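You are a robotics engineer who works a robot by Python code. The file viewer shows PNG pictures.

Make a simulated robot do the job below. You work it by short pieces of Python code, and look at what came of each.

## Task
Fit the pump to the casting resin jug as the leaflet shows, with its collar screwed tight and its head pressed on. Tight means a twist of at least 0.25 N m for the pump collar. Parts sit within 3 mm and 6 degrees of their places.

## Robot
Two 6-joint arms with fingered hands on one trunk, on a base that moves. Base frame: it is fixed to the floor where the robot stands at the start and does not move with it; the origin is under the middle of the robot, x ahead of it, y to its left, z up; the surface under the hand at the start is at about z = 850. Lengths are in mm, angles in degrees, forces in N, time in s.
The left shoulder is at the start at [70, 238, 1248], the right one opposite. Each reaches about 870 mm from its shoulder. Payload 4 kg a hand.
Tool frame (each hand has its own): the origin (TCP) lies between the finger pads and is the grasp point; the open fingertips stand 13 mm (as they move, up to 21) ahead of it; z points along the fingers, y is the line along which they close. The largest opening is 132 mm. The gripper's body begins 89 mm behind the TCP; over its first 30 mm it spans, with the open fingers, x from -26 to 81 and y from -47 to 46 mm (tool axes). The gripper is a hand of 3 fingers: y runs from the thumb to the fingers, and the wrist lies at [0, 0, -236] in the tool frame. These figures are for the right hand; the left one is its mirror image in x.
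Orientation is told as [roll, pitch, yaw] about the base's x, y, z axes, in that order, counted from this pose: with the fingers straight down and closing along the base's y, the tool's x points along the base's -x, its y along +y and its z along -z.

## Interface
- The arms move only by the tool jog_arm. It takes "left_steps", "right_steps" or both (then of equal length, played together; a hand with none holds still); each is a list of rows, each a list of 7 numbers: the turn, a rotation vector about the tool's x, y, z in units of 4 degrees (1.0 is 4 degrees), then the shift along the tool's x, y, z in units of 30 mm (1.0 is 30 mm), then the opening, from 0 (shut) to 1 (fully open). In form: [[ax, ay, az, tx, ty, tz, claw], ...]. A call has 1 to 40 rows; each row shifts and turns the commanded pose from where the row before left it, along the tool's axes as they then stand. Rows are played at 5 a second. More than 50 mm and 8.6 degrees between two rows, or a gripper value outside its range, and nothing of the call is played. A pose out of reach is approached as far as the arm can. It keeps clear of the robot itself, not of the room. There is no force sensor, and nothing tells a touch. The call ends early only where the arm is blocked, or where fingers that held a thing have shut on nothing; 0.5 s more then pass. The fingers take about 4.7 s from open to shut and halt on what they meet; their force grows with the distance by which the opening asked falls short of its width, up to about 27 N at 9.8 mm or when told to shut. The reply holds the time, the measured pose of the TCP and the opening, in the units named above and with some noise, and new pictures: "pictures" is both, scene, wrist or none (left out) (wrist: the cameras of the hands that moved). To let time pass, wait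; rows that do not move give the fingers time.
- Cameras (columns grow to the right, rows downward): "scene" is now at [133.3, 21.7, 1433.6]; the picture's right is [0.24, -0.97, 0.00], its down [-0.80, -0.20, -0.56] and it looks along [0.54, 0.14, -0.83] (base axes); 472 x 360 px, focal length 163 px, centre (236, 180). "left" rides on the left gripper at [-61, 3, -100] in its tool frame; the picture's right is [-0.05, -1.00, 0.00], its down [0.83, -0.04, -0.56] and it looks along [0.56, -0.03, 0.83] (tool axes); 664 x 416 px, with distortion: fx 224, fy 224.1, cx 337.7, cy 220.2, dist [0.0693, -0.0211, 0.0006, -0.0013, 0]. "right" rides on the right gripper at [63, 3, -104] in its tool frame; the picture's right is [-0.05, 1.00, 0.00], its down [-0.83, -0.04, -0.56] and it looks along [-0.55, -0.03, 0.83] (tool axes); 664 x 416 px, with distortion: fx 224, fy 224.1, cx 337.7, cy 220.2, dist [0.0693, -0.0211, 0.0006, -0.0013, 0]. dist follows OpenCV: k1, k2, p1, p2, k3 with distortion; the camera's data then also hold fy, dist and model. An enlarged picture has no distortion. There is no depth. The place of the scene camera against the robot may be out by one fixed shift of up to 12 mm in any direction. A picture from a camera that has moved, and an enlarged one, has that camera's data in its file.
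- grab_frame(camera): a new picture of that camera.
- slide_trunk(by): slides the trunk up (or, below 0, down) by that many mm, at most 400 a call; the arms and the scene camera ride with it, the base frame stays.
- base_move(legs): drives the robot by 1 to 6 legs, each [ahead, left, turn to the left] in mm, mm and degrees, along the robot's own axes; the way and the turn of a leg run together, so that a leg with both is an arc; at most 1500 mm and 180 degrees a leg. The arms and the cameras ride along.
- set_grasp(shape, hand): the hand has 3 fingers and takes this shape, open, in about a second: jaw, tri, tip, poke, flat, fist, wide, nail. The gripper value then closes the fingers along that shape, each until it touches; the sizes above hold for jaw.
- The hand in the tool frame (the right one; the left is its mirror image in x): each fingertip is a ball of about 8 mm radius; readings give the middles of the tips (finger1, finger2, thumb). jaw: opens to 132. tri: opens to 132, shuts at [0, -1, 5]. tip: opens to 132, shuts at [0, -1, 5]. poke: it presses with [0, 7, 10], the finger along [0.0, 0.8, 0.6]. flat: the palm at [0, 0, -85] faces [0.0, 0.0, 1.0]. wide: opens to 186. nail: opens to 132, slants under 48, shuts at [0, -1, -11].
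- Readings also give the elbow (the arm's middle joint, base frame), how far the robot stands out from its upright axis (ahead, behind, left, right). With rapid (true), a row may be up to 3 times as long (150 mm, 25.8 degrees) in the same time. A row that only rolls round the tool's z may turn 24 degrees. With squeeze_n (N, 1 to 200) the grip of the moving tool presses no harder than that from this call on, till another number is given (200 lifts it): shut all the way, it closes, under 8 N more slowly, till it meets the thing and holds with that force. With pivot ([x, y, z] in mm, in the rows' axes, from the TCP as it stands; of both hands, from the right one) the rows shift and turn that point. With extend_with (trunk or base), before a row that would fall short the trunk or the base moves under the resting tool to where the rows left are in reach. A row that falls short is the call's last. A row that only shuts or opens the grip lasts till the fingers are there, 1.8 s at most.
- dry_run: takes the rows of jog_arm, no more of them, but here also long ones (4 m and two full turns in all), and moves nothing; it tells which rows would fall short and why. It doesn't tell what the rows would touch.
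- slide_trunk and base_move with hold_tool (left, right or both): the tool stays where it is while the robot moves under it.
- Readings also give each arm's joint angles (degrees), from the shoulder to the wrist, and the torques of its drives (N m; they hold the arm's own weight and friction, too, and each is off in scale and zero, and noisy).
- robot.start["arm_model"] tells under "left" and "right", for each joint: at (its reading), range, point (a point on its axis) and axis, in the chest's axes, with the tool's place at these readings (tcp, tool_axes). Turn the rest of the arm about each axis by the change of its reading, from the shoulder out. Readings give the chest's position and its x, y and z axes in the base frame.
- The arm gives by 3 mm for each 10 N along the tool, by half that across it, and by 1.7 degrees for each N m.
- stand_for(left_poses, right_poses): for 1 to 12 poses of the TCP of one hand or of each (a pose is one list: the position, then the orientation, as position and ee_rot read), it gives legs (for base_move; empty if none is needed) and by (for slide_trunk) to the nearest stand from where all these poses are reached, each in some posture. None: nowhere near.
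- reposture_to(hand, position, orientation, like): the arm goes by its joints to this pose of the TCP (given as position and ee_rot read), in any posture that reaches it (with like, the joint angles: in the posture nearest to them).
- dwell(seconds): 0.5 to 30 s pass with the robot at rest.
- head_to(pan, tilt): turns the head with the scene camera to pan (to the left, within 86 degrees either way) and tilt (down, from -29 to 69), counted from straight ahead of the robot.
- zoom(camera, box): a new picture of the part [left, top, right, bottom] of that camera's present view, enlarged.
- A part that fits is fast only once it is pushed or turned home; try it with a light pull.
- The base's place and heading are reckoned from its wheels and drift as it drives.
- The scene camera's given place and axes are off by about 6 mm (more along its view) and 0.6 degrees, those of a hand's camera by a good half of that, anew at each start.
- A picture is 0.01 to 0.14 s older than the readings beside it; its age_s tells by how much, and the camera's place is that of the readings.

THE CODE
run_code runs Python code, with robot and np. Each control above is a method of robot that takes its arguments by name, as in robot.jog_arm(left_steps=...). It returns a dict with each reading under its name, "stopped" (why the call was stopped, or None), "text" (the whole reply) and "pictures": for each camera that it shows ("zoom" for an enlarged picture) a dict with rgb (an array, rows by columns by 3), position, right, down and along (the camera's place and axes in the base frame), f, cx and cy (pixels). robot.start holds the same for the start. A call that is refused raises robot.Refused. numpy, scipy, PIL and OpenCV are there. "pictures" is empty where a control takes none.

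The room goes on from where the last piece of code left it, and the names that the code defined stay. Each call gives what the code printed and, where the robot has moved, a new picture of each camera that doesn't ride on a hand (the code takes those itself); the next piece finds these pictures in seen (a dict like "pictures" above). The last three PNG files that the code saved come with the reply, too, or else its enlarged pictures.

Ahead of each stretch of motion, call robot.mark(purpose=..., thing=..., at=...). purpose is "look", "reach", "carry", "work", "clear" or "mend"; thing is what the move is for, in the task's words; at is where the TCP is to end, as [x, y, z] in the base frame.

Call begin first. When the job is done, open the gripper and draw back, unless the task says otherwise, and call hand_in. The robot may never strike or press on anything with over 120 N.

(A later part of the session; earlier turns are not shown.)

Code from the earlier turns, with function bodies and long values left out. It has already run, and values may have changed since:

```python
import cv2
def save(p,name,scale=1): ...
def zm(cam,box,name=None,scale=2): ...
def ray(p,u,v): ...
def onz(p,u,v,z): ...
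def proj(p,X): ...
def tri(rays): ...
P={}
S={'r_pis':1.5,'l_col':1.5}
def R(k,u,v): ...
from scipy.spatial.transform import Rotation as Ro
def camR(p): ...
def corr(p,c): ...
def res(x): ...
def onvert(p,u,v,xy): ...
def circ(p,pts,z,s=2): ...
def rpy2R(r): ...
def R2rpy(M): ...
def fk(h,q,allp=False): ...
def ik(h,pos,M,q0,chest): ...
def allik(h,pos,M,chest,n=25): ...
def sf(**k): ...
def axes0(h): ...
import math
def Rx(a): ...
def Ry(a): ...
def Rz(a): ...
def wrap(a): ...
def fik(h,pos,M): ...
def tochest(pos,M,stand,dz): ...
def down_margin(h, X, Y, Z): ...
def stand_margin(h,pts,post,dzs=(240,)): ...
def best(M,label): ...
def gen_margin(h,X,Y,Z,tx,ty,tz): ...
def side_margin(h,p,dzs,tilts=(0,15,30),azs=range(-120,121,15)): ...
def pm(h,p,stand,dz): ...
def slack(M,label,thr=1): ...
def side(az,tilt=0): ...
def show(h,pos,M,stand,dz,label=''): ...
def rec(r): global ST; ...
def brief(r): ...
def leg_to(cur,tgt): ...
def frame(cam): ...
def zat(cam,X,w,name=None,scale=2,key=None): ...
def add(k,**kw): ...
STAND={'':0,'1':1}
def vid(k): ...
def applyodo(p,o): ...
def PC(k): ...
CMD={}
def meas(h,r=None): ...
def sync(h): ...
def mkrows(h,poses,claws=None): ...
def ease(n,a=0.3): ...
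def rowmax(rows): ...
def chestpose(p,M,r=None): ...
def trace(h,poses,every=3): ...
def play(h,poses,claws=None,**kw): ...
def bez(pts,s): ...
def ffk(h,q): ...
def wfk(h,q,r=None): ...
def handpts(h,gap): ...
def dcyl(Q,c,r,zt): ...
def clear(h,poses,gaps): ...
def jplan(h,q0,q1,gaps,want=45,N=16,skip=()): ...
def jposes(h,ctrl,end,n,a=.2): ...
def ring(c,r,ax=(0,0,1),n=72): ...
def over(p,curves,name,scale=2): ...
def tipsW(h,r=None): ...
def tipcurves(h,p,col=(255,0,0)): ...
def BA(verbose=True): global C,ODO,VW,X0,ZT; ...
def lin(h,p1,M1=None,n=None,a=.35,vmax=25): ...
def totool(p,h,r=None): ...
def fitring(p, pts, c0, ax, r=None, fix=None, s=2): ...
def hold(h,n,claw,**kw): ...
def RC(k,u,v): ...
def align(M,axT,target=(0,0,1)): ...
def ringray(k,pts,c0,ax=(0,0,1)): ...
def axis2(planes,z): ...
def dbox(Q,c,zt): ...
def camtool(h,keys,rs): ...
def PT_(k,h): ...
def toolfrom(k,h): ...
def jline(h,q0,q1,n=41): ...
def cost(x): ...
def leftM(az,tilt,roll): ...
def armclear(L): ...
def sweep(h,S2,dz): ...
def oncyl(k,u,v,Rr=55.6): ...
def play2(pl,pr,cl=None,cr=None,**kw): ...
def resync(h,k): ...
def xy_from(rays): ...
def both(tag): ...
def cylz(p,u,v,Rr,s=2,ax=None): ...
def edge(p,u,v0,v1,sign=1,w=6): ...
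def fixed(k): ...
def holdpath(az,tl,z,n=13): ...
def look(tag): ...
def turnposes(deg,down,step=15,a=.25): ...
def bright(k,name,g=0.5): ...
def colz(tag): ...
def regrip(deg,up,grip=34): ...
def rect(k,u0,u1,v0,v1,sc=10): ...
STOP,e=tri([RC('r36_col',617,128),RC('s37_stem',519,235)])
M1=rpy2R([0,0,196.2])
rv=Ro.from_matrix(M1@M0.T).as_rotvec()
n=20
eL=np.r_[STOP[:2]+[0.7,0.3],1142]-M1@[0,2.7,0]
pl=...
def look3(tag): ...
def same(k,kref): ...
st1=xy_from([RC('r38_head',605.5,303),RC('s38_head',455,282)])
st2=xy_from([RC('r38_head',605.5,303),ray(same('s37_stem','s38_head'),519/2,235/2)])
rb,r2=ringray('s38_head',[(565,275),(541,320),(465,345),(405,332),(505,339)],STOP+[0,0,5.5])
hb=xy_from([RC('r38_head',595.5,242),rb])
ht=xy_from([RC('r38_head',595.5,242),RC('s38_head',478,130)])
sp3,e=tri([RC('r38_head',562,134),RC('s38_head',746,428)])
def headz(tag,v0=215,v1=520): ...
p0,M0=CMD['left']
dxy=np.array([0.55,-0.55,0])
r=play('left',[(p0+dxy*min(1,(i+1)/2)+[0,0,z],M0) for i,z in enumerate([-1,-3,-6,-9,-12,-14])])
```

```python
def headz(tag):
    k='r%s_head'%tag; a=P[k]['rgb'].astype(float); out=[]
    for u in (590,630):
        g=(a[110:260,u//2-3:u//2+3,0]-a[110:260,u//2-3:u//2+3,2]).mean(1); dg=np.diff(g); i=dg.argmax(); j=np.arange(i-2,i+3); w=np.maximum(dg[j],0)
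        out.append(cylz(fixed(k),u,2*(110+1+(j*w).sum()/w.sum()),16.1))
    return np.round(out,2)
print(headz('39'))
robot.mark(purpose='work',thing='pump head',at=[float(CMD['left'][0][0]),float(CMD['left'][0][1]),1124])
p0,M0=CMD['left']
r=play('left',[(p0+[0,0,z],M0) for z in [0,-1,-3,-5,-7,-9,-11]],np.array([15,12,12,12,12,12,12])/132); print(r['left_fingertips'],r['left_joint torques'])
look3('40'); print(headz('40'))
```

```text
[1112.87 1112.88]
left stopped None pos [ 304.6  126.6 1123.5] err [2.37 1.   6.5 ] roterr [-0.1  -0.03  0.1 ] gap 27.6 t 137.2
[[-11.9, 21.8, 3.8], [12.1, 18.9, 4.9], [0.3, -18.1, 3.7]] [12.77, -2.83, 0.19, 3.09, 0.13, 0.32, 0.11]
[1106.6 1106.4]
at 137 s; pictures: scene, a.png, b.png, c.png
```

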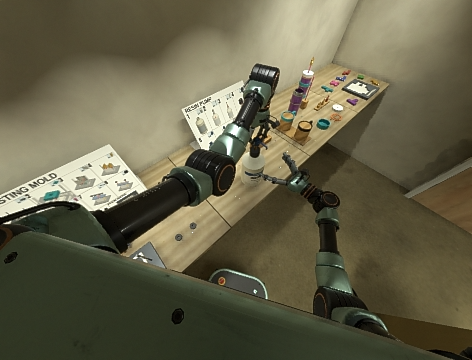

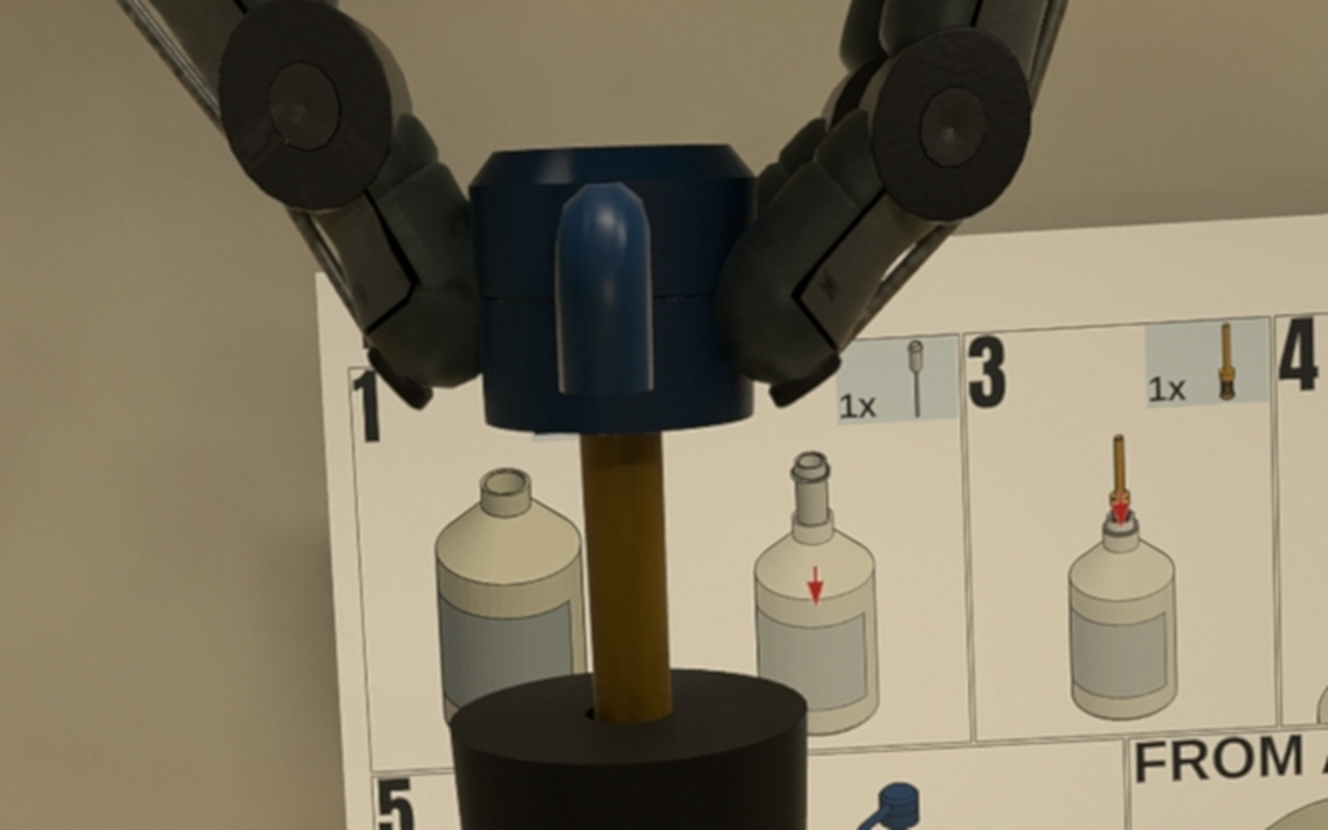

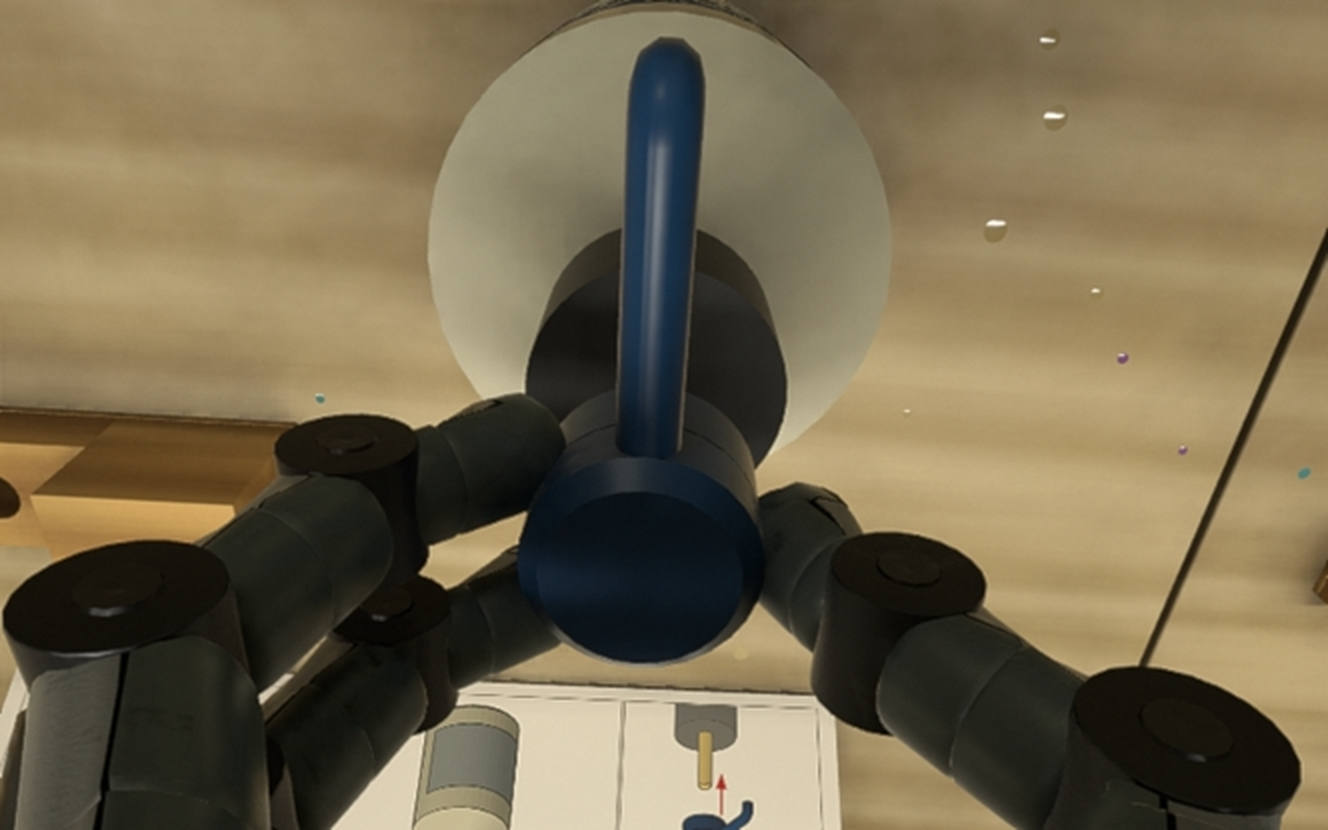

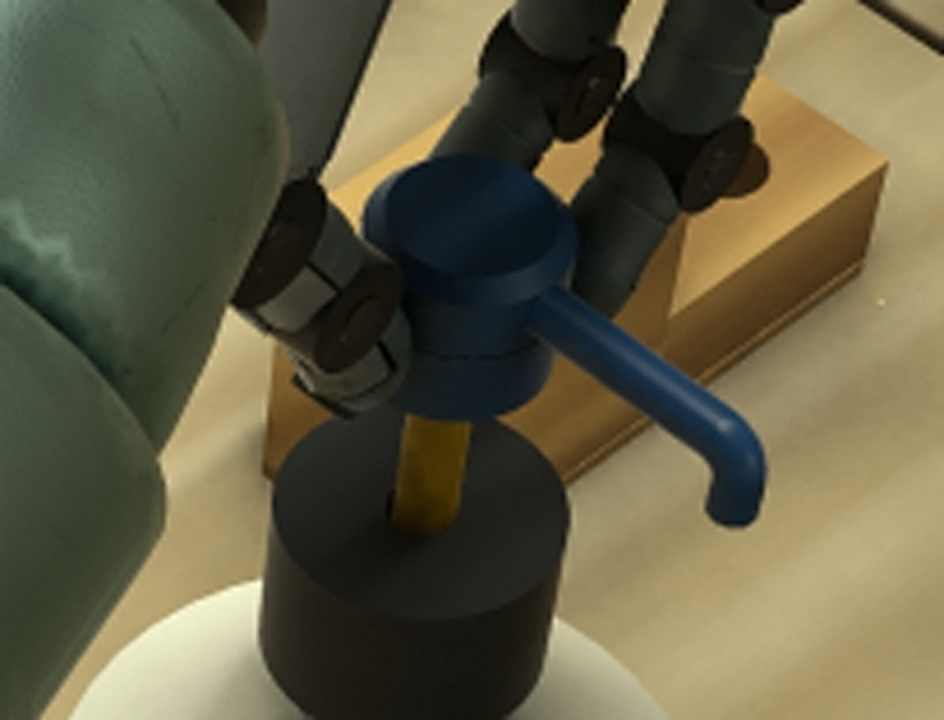

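```python
p0,M0=CMD['left']
r=play('left',[(p0+[0,0,z],M0) for z in [-2,-4,-5.5]]); print(r['left_fingertips'],r['left_joint torques'])
look3('41'); print(headz('41'))
def colt(tag): k='r%s_head'%tag; return cylz(fixed(k),700,edge(P[k],700,640,700,-1,3),23.3)
print([round(edge(P['r%s_head'%t],720,640,700,-1,3),1) for t in ('38','39','40','41')])
```

```text
left stopped None pos [ 303.5  127.2 1122.4] err [ 1.27  1.6  10.9 ] roterr [-0.36 -0.21  0.1 ] gap 27.8 t 138.1
[[-11.9, 21.8, 3.8], [12.1, 18.9, 4.9], [0.0, -18.9, 2.2]] [7.78, -1.75, 0.37, 0.08, 0.31, 0.33, 0.15]
[1105.66 1105.46]
[np.float64(669.6), np.float64(669.7), np.float64(671.4), np.float64(675.3)]
at 138 s; pictures: scene, a.png, b.png, c.png
```

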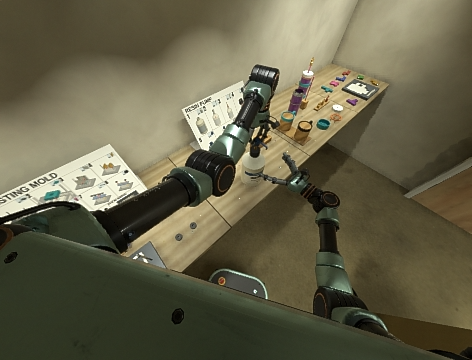

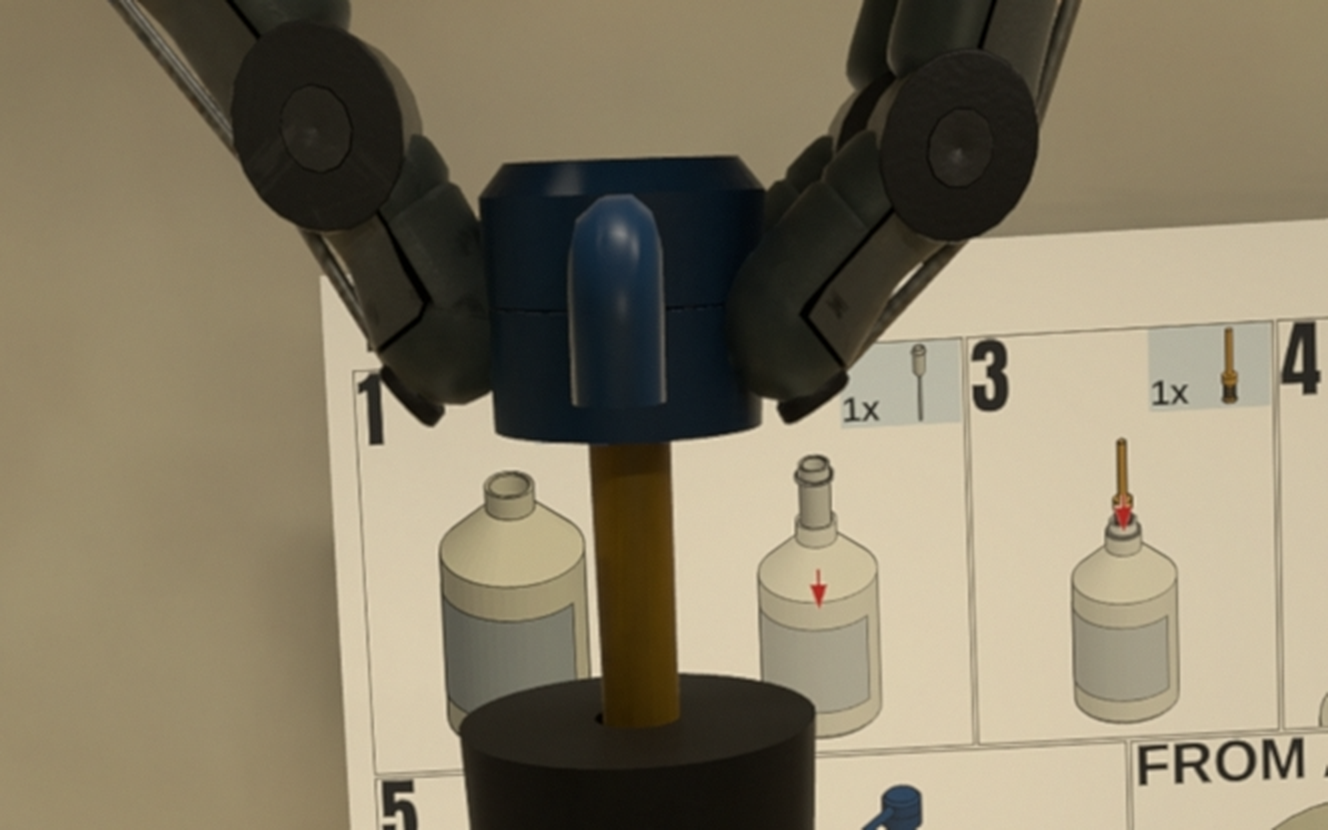

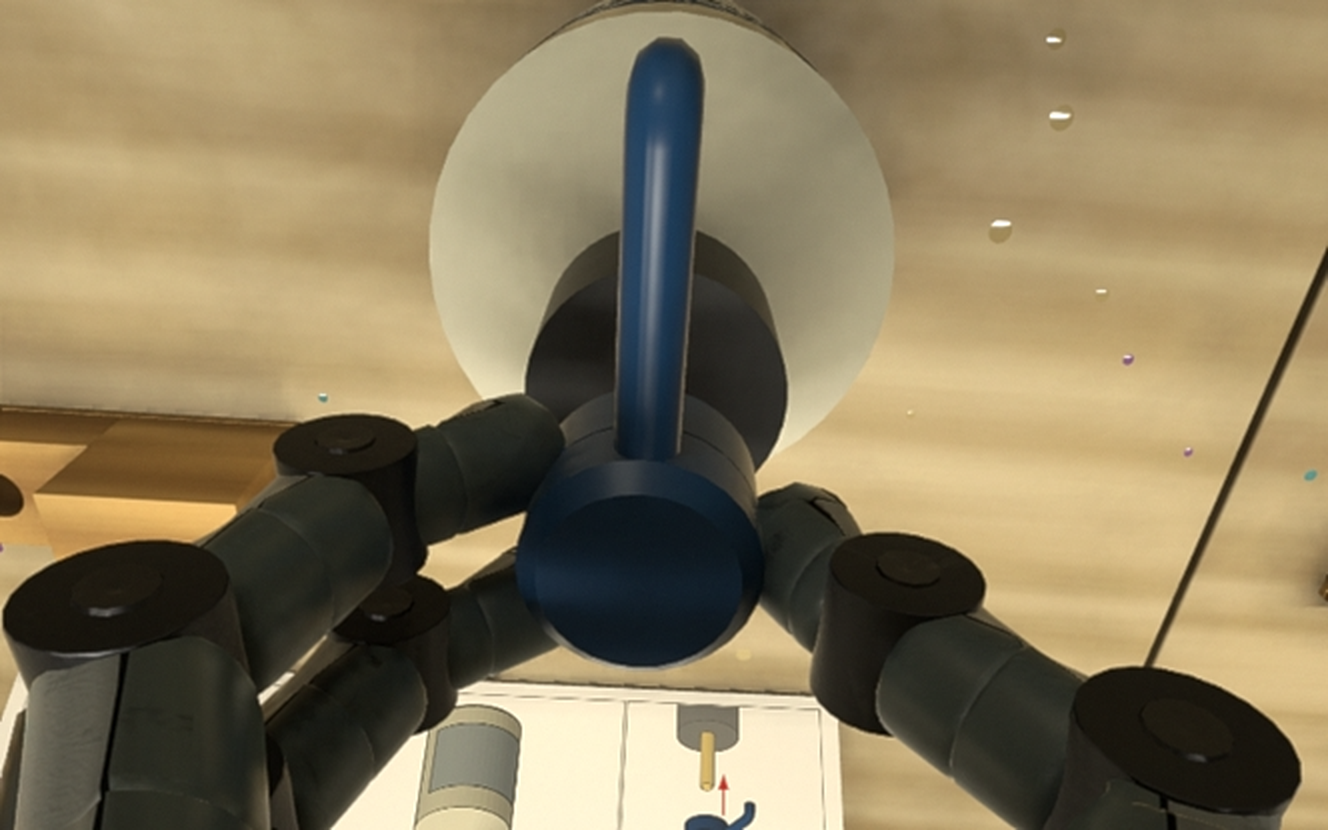

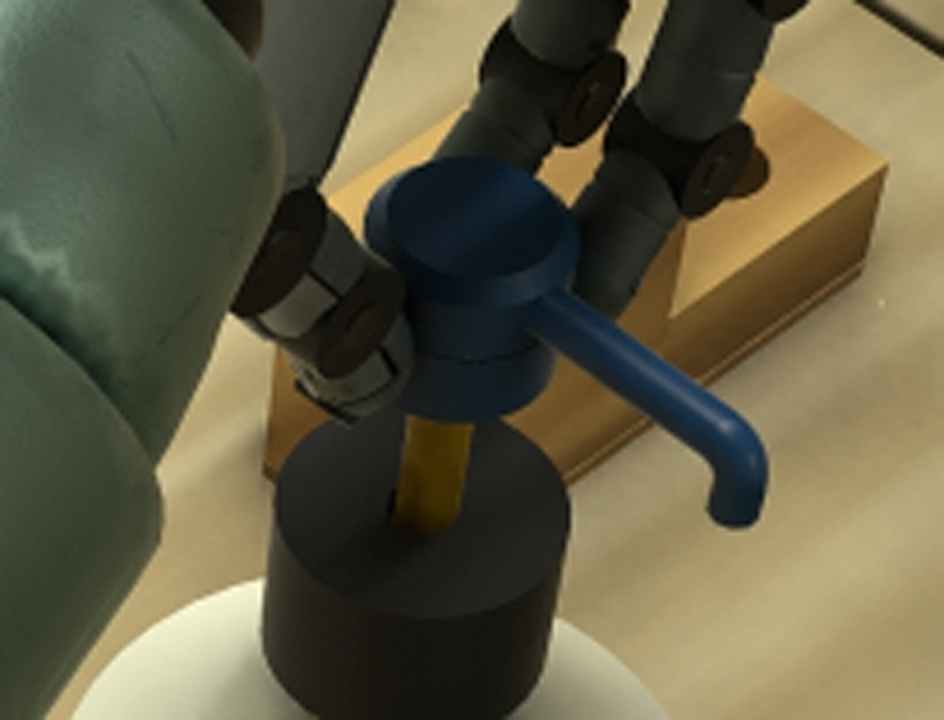

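```python
p0,M0=CMD['left']
r=play('left',[(p0+[0,0,z],M0) for z in [3,7,10,12,13]]); print(r['left_fingertips'],r['left_joint torques'])
look3('42'); print(headz('42'))
print([round(edge(P['r%s_head'%t],720,630,700,-1,3),1) for t in ('38','39','40','41','42')])
```

```text
left stopped None pos [ 303.3  126.  1122.8] err [ 1.07  0.4  -1.7 ] roterr [0.07 0.12 0.1 ] gap 27.0 t 139.3
[[-12.2, 21.9, 5.2], [12.1, 18.9, 4.9], [0.0, -19.2, 3.2]] [18.68, -2.93, 0.55, 5.86, 0.02, 0.05, 0.11]
[1106.48 1106.4 ]
[np.float64(669.6), np.float64(669.7), np.float64(671.4), np.float64(675.3), np.float64(671.2)]
at 139 s; pictures: scene, a.png, b.png, c.png
```

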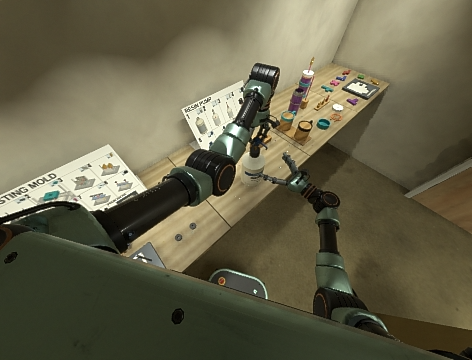

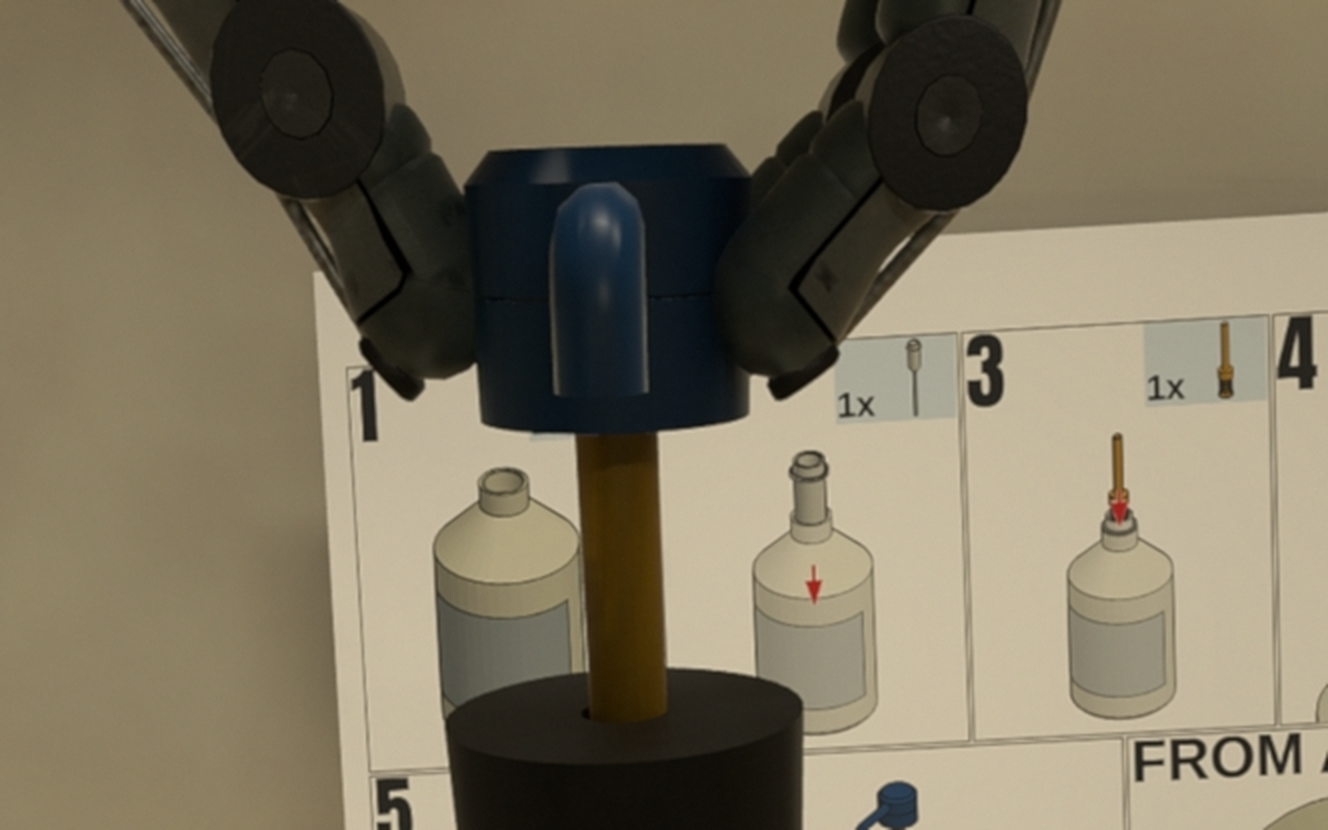

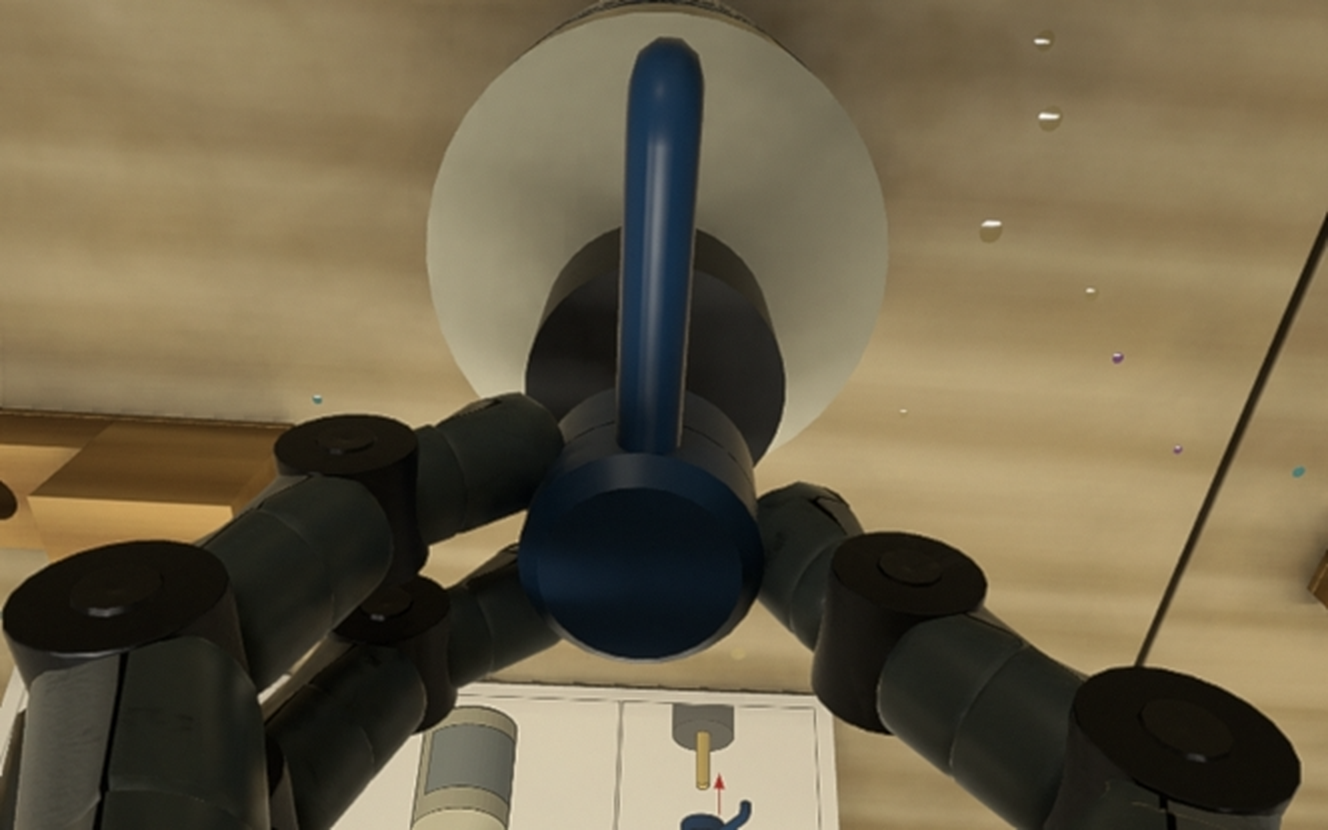

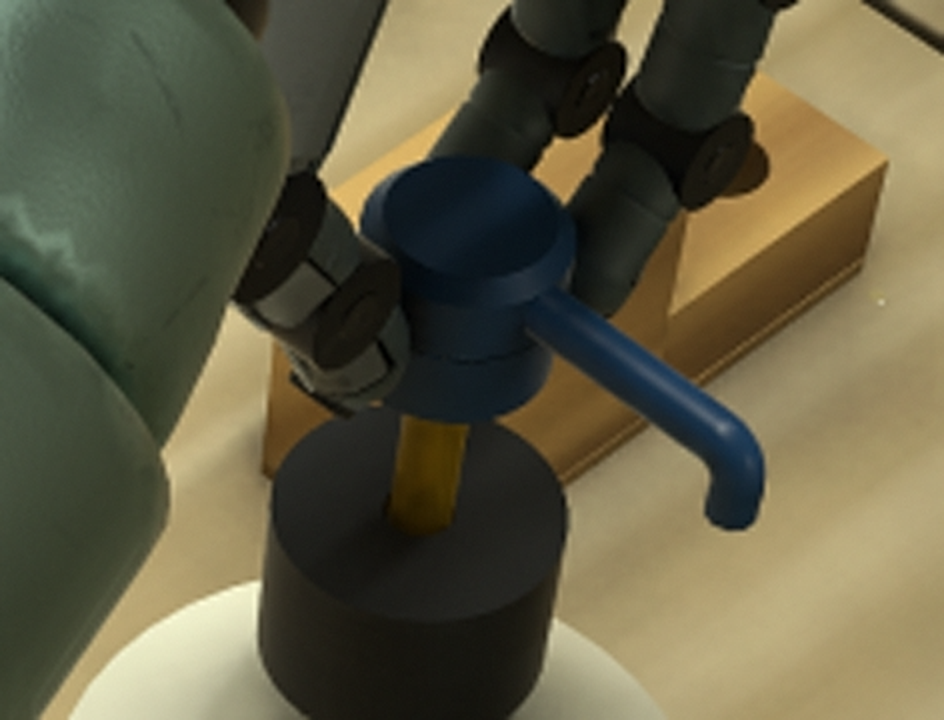

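```python
p0,M0=CMD['left']
r=play('left',[(p0+[0,0,z],M0) for z in [1.1,2.2]]); print(r['left_fingertips'],r['left_joint torques'])
look3('43'); print(headz('43'))
print([round(edge(P['r%s_head'%t],720,630,700,-1,3),1) for t in ('38','42','43')])
```

```text
left stopped None pos [ 305.   126.4 1126.5] err [ 2.77  0.8  -0.2 ] roterr [-0.03  0.1   0.1 ] gap 26.9 t 140.0
[[-12.2, 21.9, 5.2], [12.1, 18.9, 4.9], [0.0, -19.2, 3.2]] [18.52, -2.6, 0.2, 5.54, 0.13, 0.07, 0.17]
[1109.5  1109.46]
[np.float64(669.6), np.float64(671.2), np.float64(670.9)]
at 140 s; pictures: scene, a.png, b.png, c.png
```

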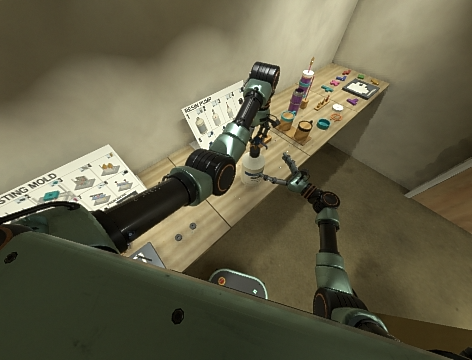

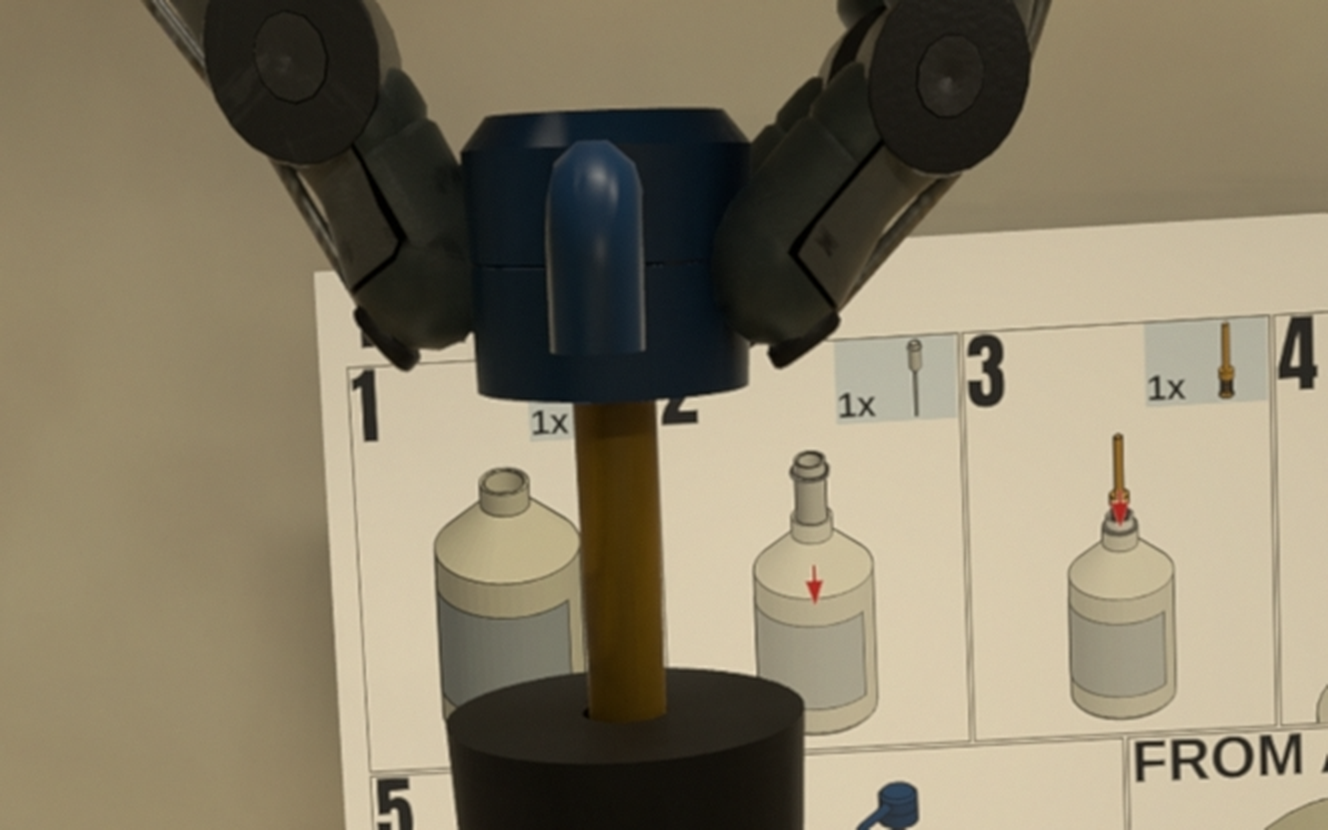

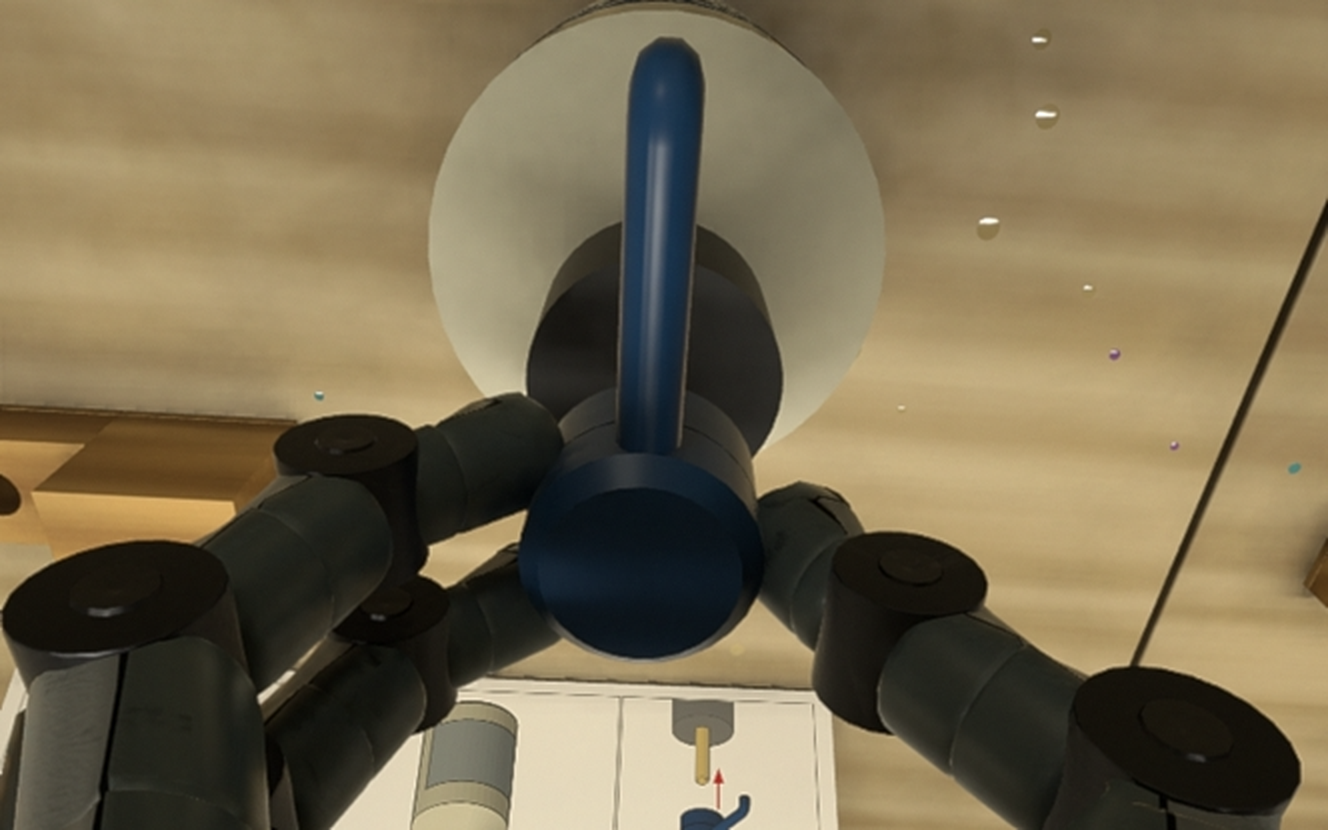

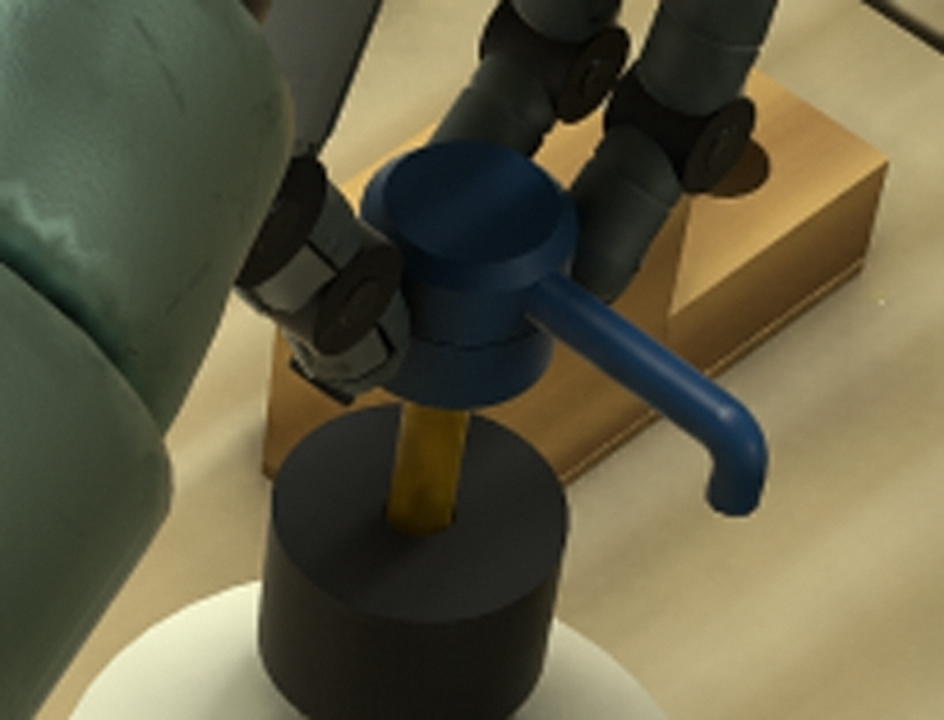

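```python
def stemstrip(tag,v0=440,v1=710):
    a=P['r%s_head'%tag]['rgb'].astype(np.float32); rows_=[]
    rb=a[:,:,0]/(a[:,:,2]+8)
    vs=np.arange(v0//2,v1//2); cs=[]
    for v in vs:
        m=np.clip(rb[v,270:350]-1.8,0,1); cs.append(270+(np.arange(80)*m).sum()/m.sum())
    k=np.polyfit(vs[8:-30],np.array(cs)[8:-30],1); U=np.polyval(k,vs)[:,None]+np.arange(-16,17)[None]*np.linspace(1.02,.96,len(vs))[:,None]
    return cv2.remap(a[:,:,0]+a[:,:,1],U.astype(np.float32),np.repeat(vs[:,None],33,1).astype(np.float32),cv2.INTER_LINEAR)
from scipy.ndimage import gaussian_filter
ims=[];T_={}
for tg in ('38','39','40','41','42','43'):
    s=np.log(stemstrip(tg)+1); d=gaussian_filter(s,1.3)-gaussian_filter(s,(14,1.3)); T_[tg]=d; ims.append(np.clip(128+d*2500,0,255)); ims.append(np.zeros((len(d),3)))
save(np.hstack(ims).astype(np.uint8),'a.png',6)
for a_,b_ in (('38','39'),('38','42'),('40','42'),('42','43'),('38','43'),('39','43')):
    sc=[np.corrcoef(T_[a_][45:110,3:-3].ravel(),T_[b_][45+k:110+k,3:-3].ravel())[0,1] for k in range(-20,12)]
    print(a_,b_,int(np.argmax(sc))-20,round(max(sc),2),'at 0:',round(sc[20],2))
```

```text
code106:6: RuntimeWarning: invalid value encountered in scalar divide
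  m=np.clip(rb[v,270:350]-1.8,0,1); cs.append(270+(np.arange(80)*m).sum()/m.sum())
38 39 -3 0.25 at 0: 0.17
38 42 -11 0.33 at 0: 0.02
40 42 5 0.26 at 0: 0.11
42 43 4 0.49 at 0: 0.45
38 43 -15 0.54 at 0: 0.09
39 43 -1 0.22 at 0: 0.21
at 140 s; pictures: a.png
```

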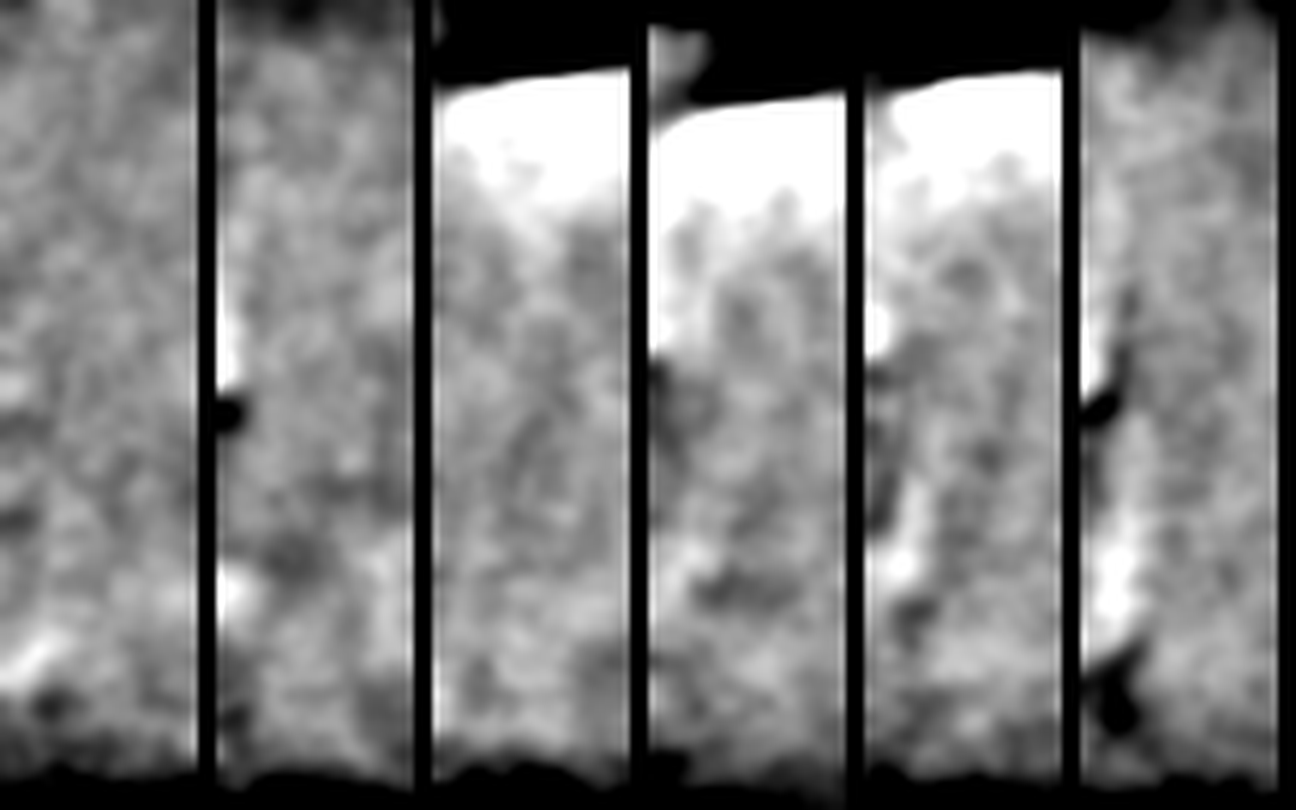

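```python
p0,M0=CMD['left']
r=play('left',lin('left',p0+[0,0,12],n=4)); print(r['left_fingertips'],r['left_joint torques'])
look3('44'); print(headz('44'))
```

```text
left stopped None pos [ 303.9  127.  1138.9] err [1.67 1.4  0.2 ] roterr [-0.03  0.1   0.1 ] gap 26.9 t 141.2
[[-12.2, 21.9, 5.2], [12.1, 18.9, 4.9], [0.0, -19.2, 3.2]] [18.45, -3.15, -0.11, 5.43, 0.04, 0.05, 0.16]
[1121.55 1121.47]
at 141 s; pictures: scene, a.png, b.png, c.png
```

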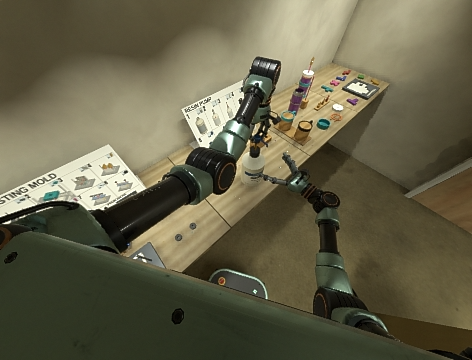

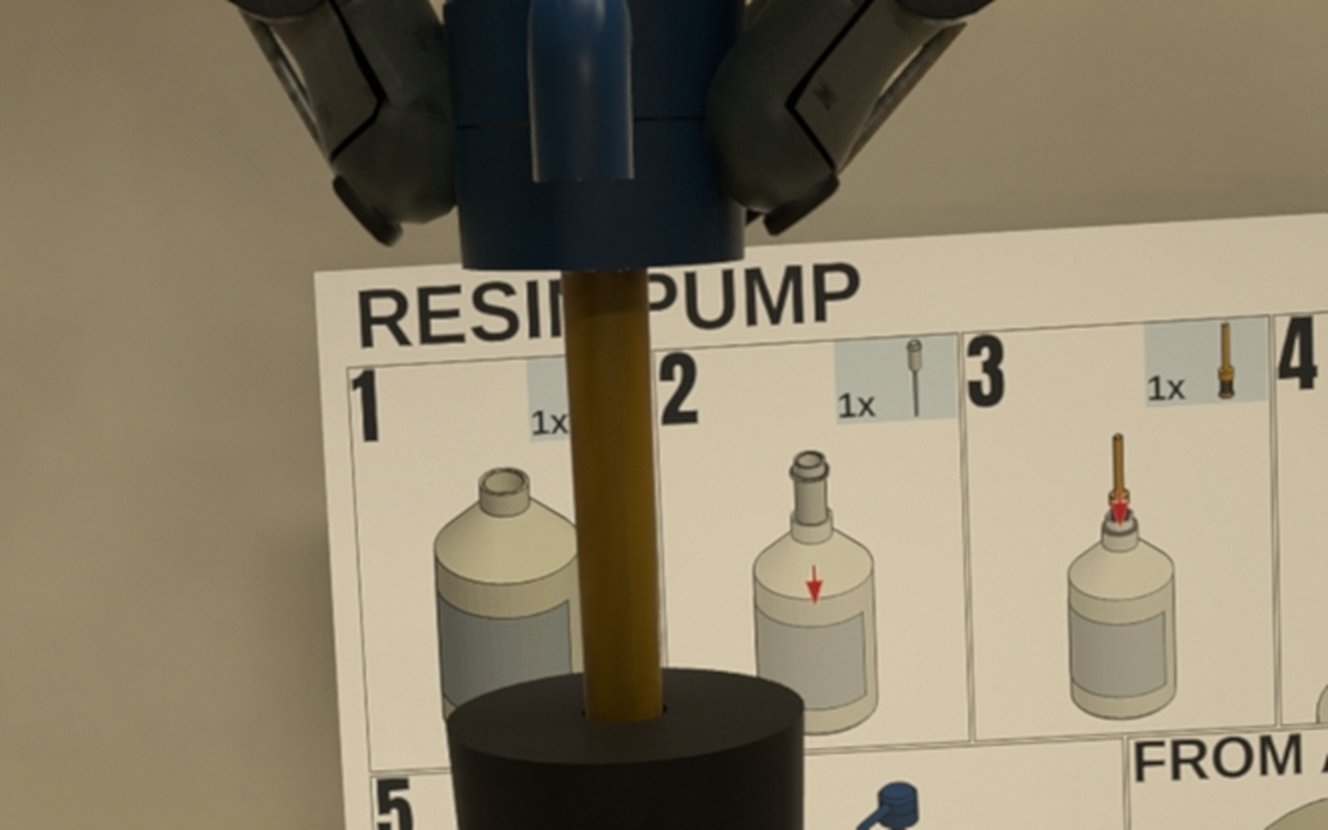

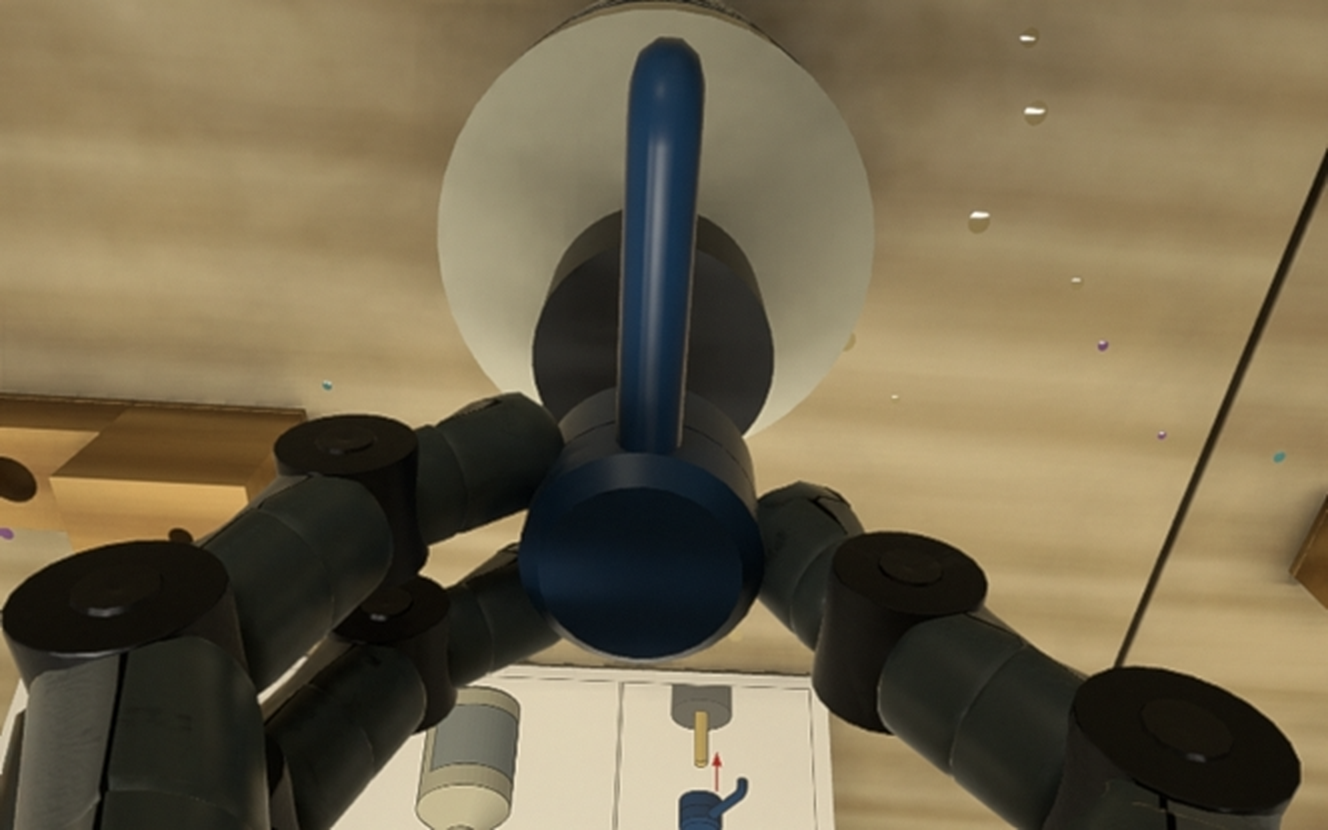

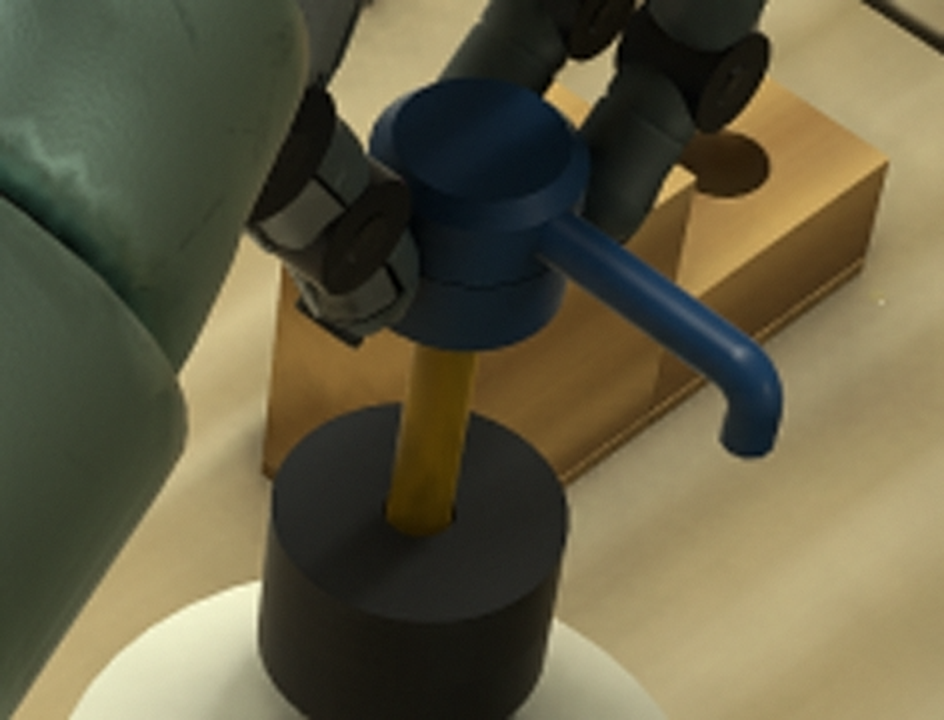

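```python
p0,M0=CMD['left']
r=play('left',[(p0+[0,0,z],M0) for z in [-2,-7,-12,-16,-20,-23.5,-26.5,-29]]); print(r['left_fingertips'],r['left_joint torques'])
look3('45'); print(headz('45'),[round(edge(P['r%s_head'%t],720,630,700,-1,3),1) for t in ('41','45')])
```

```text
left stopped None pos [ 304.5  125.9 1120.3] err [ 2.27  0.3  10.6 ] roterr [-0.4  -0.43  0.1 ] gap 28.1 t 143.1
[[-12.8, 21.6, 3.9], [11.9, 17.7, 2.3], [-0.5, -18.1, 2.6]] [7.13, -1.3, 0.22, -0.28, 0.25, 0.38, 0.16]
[1105.82 1105.46] [np.float64(675.3), np.float64(675.4)]
at 143 s; pictures: scene, a.png, b.png, c.png
```

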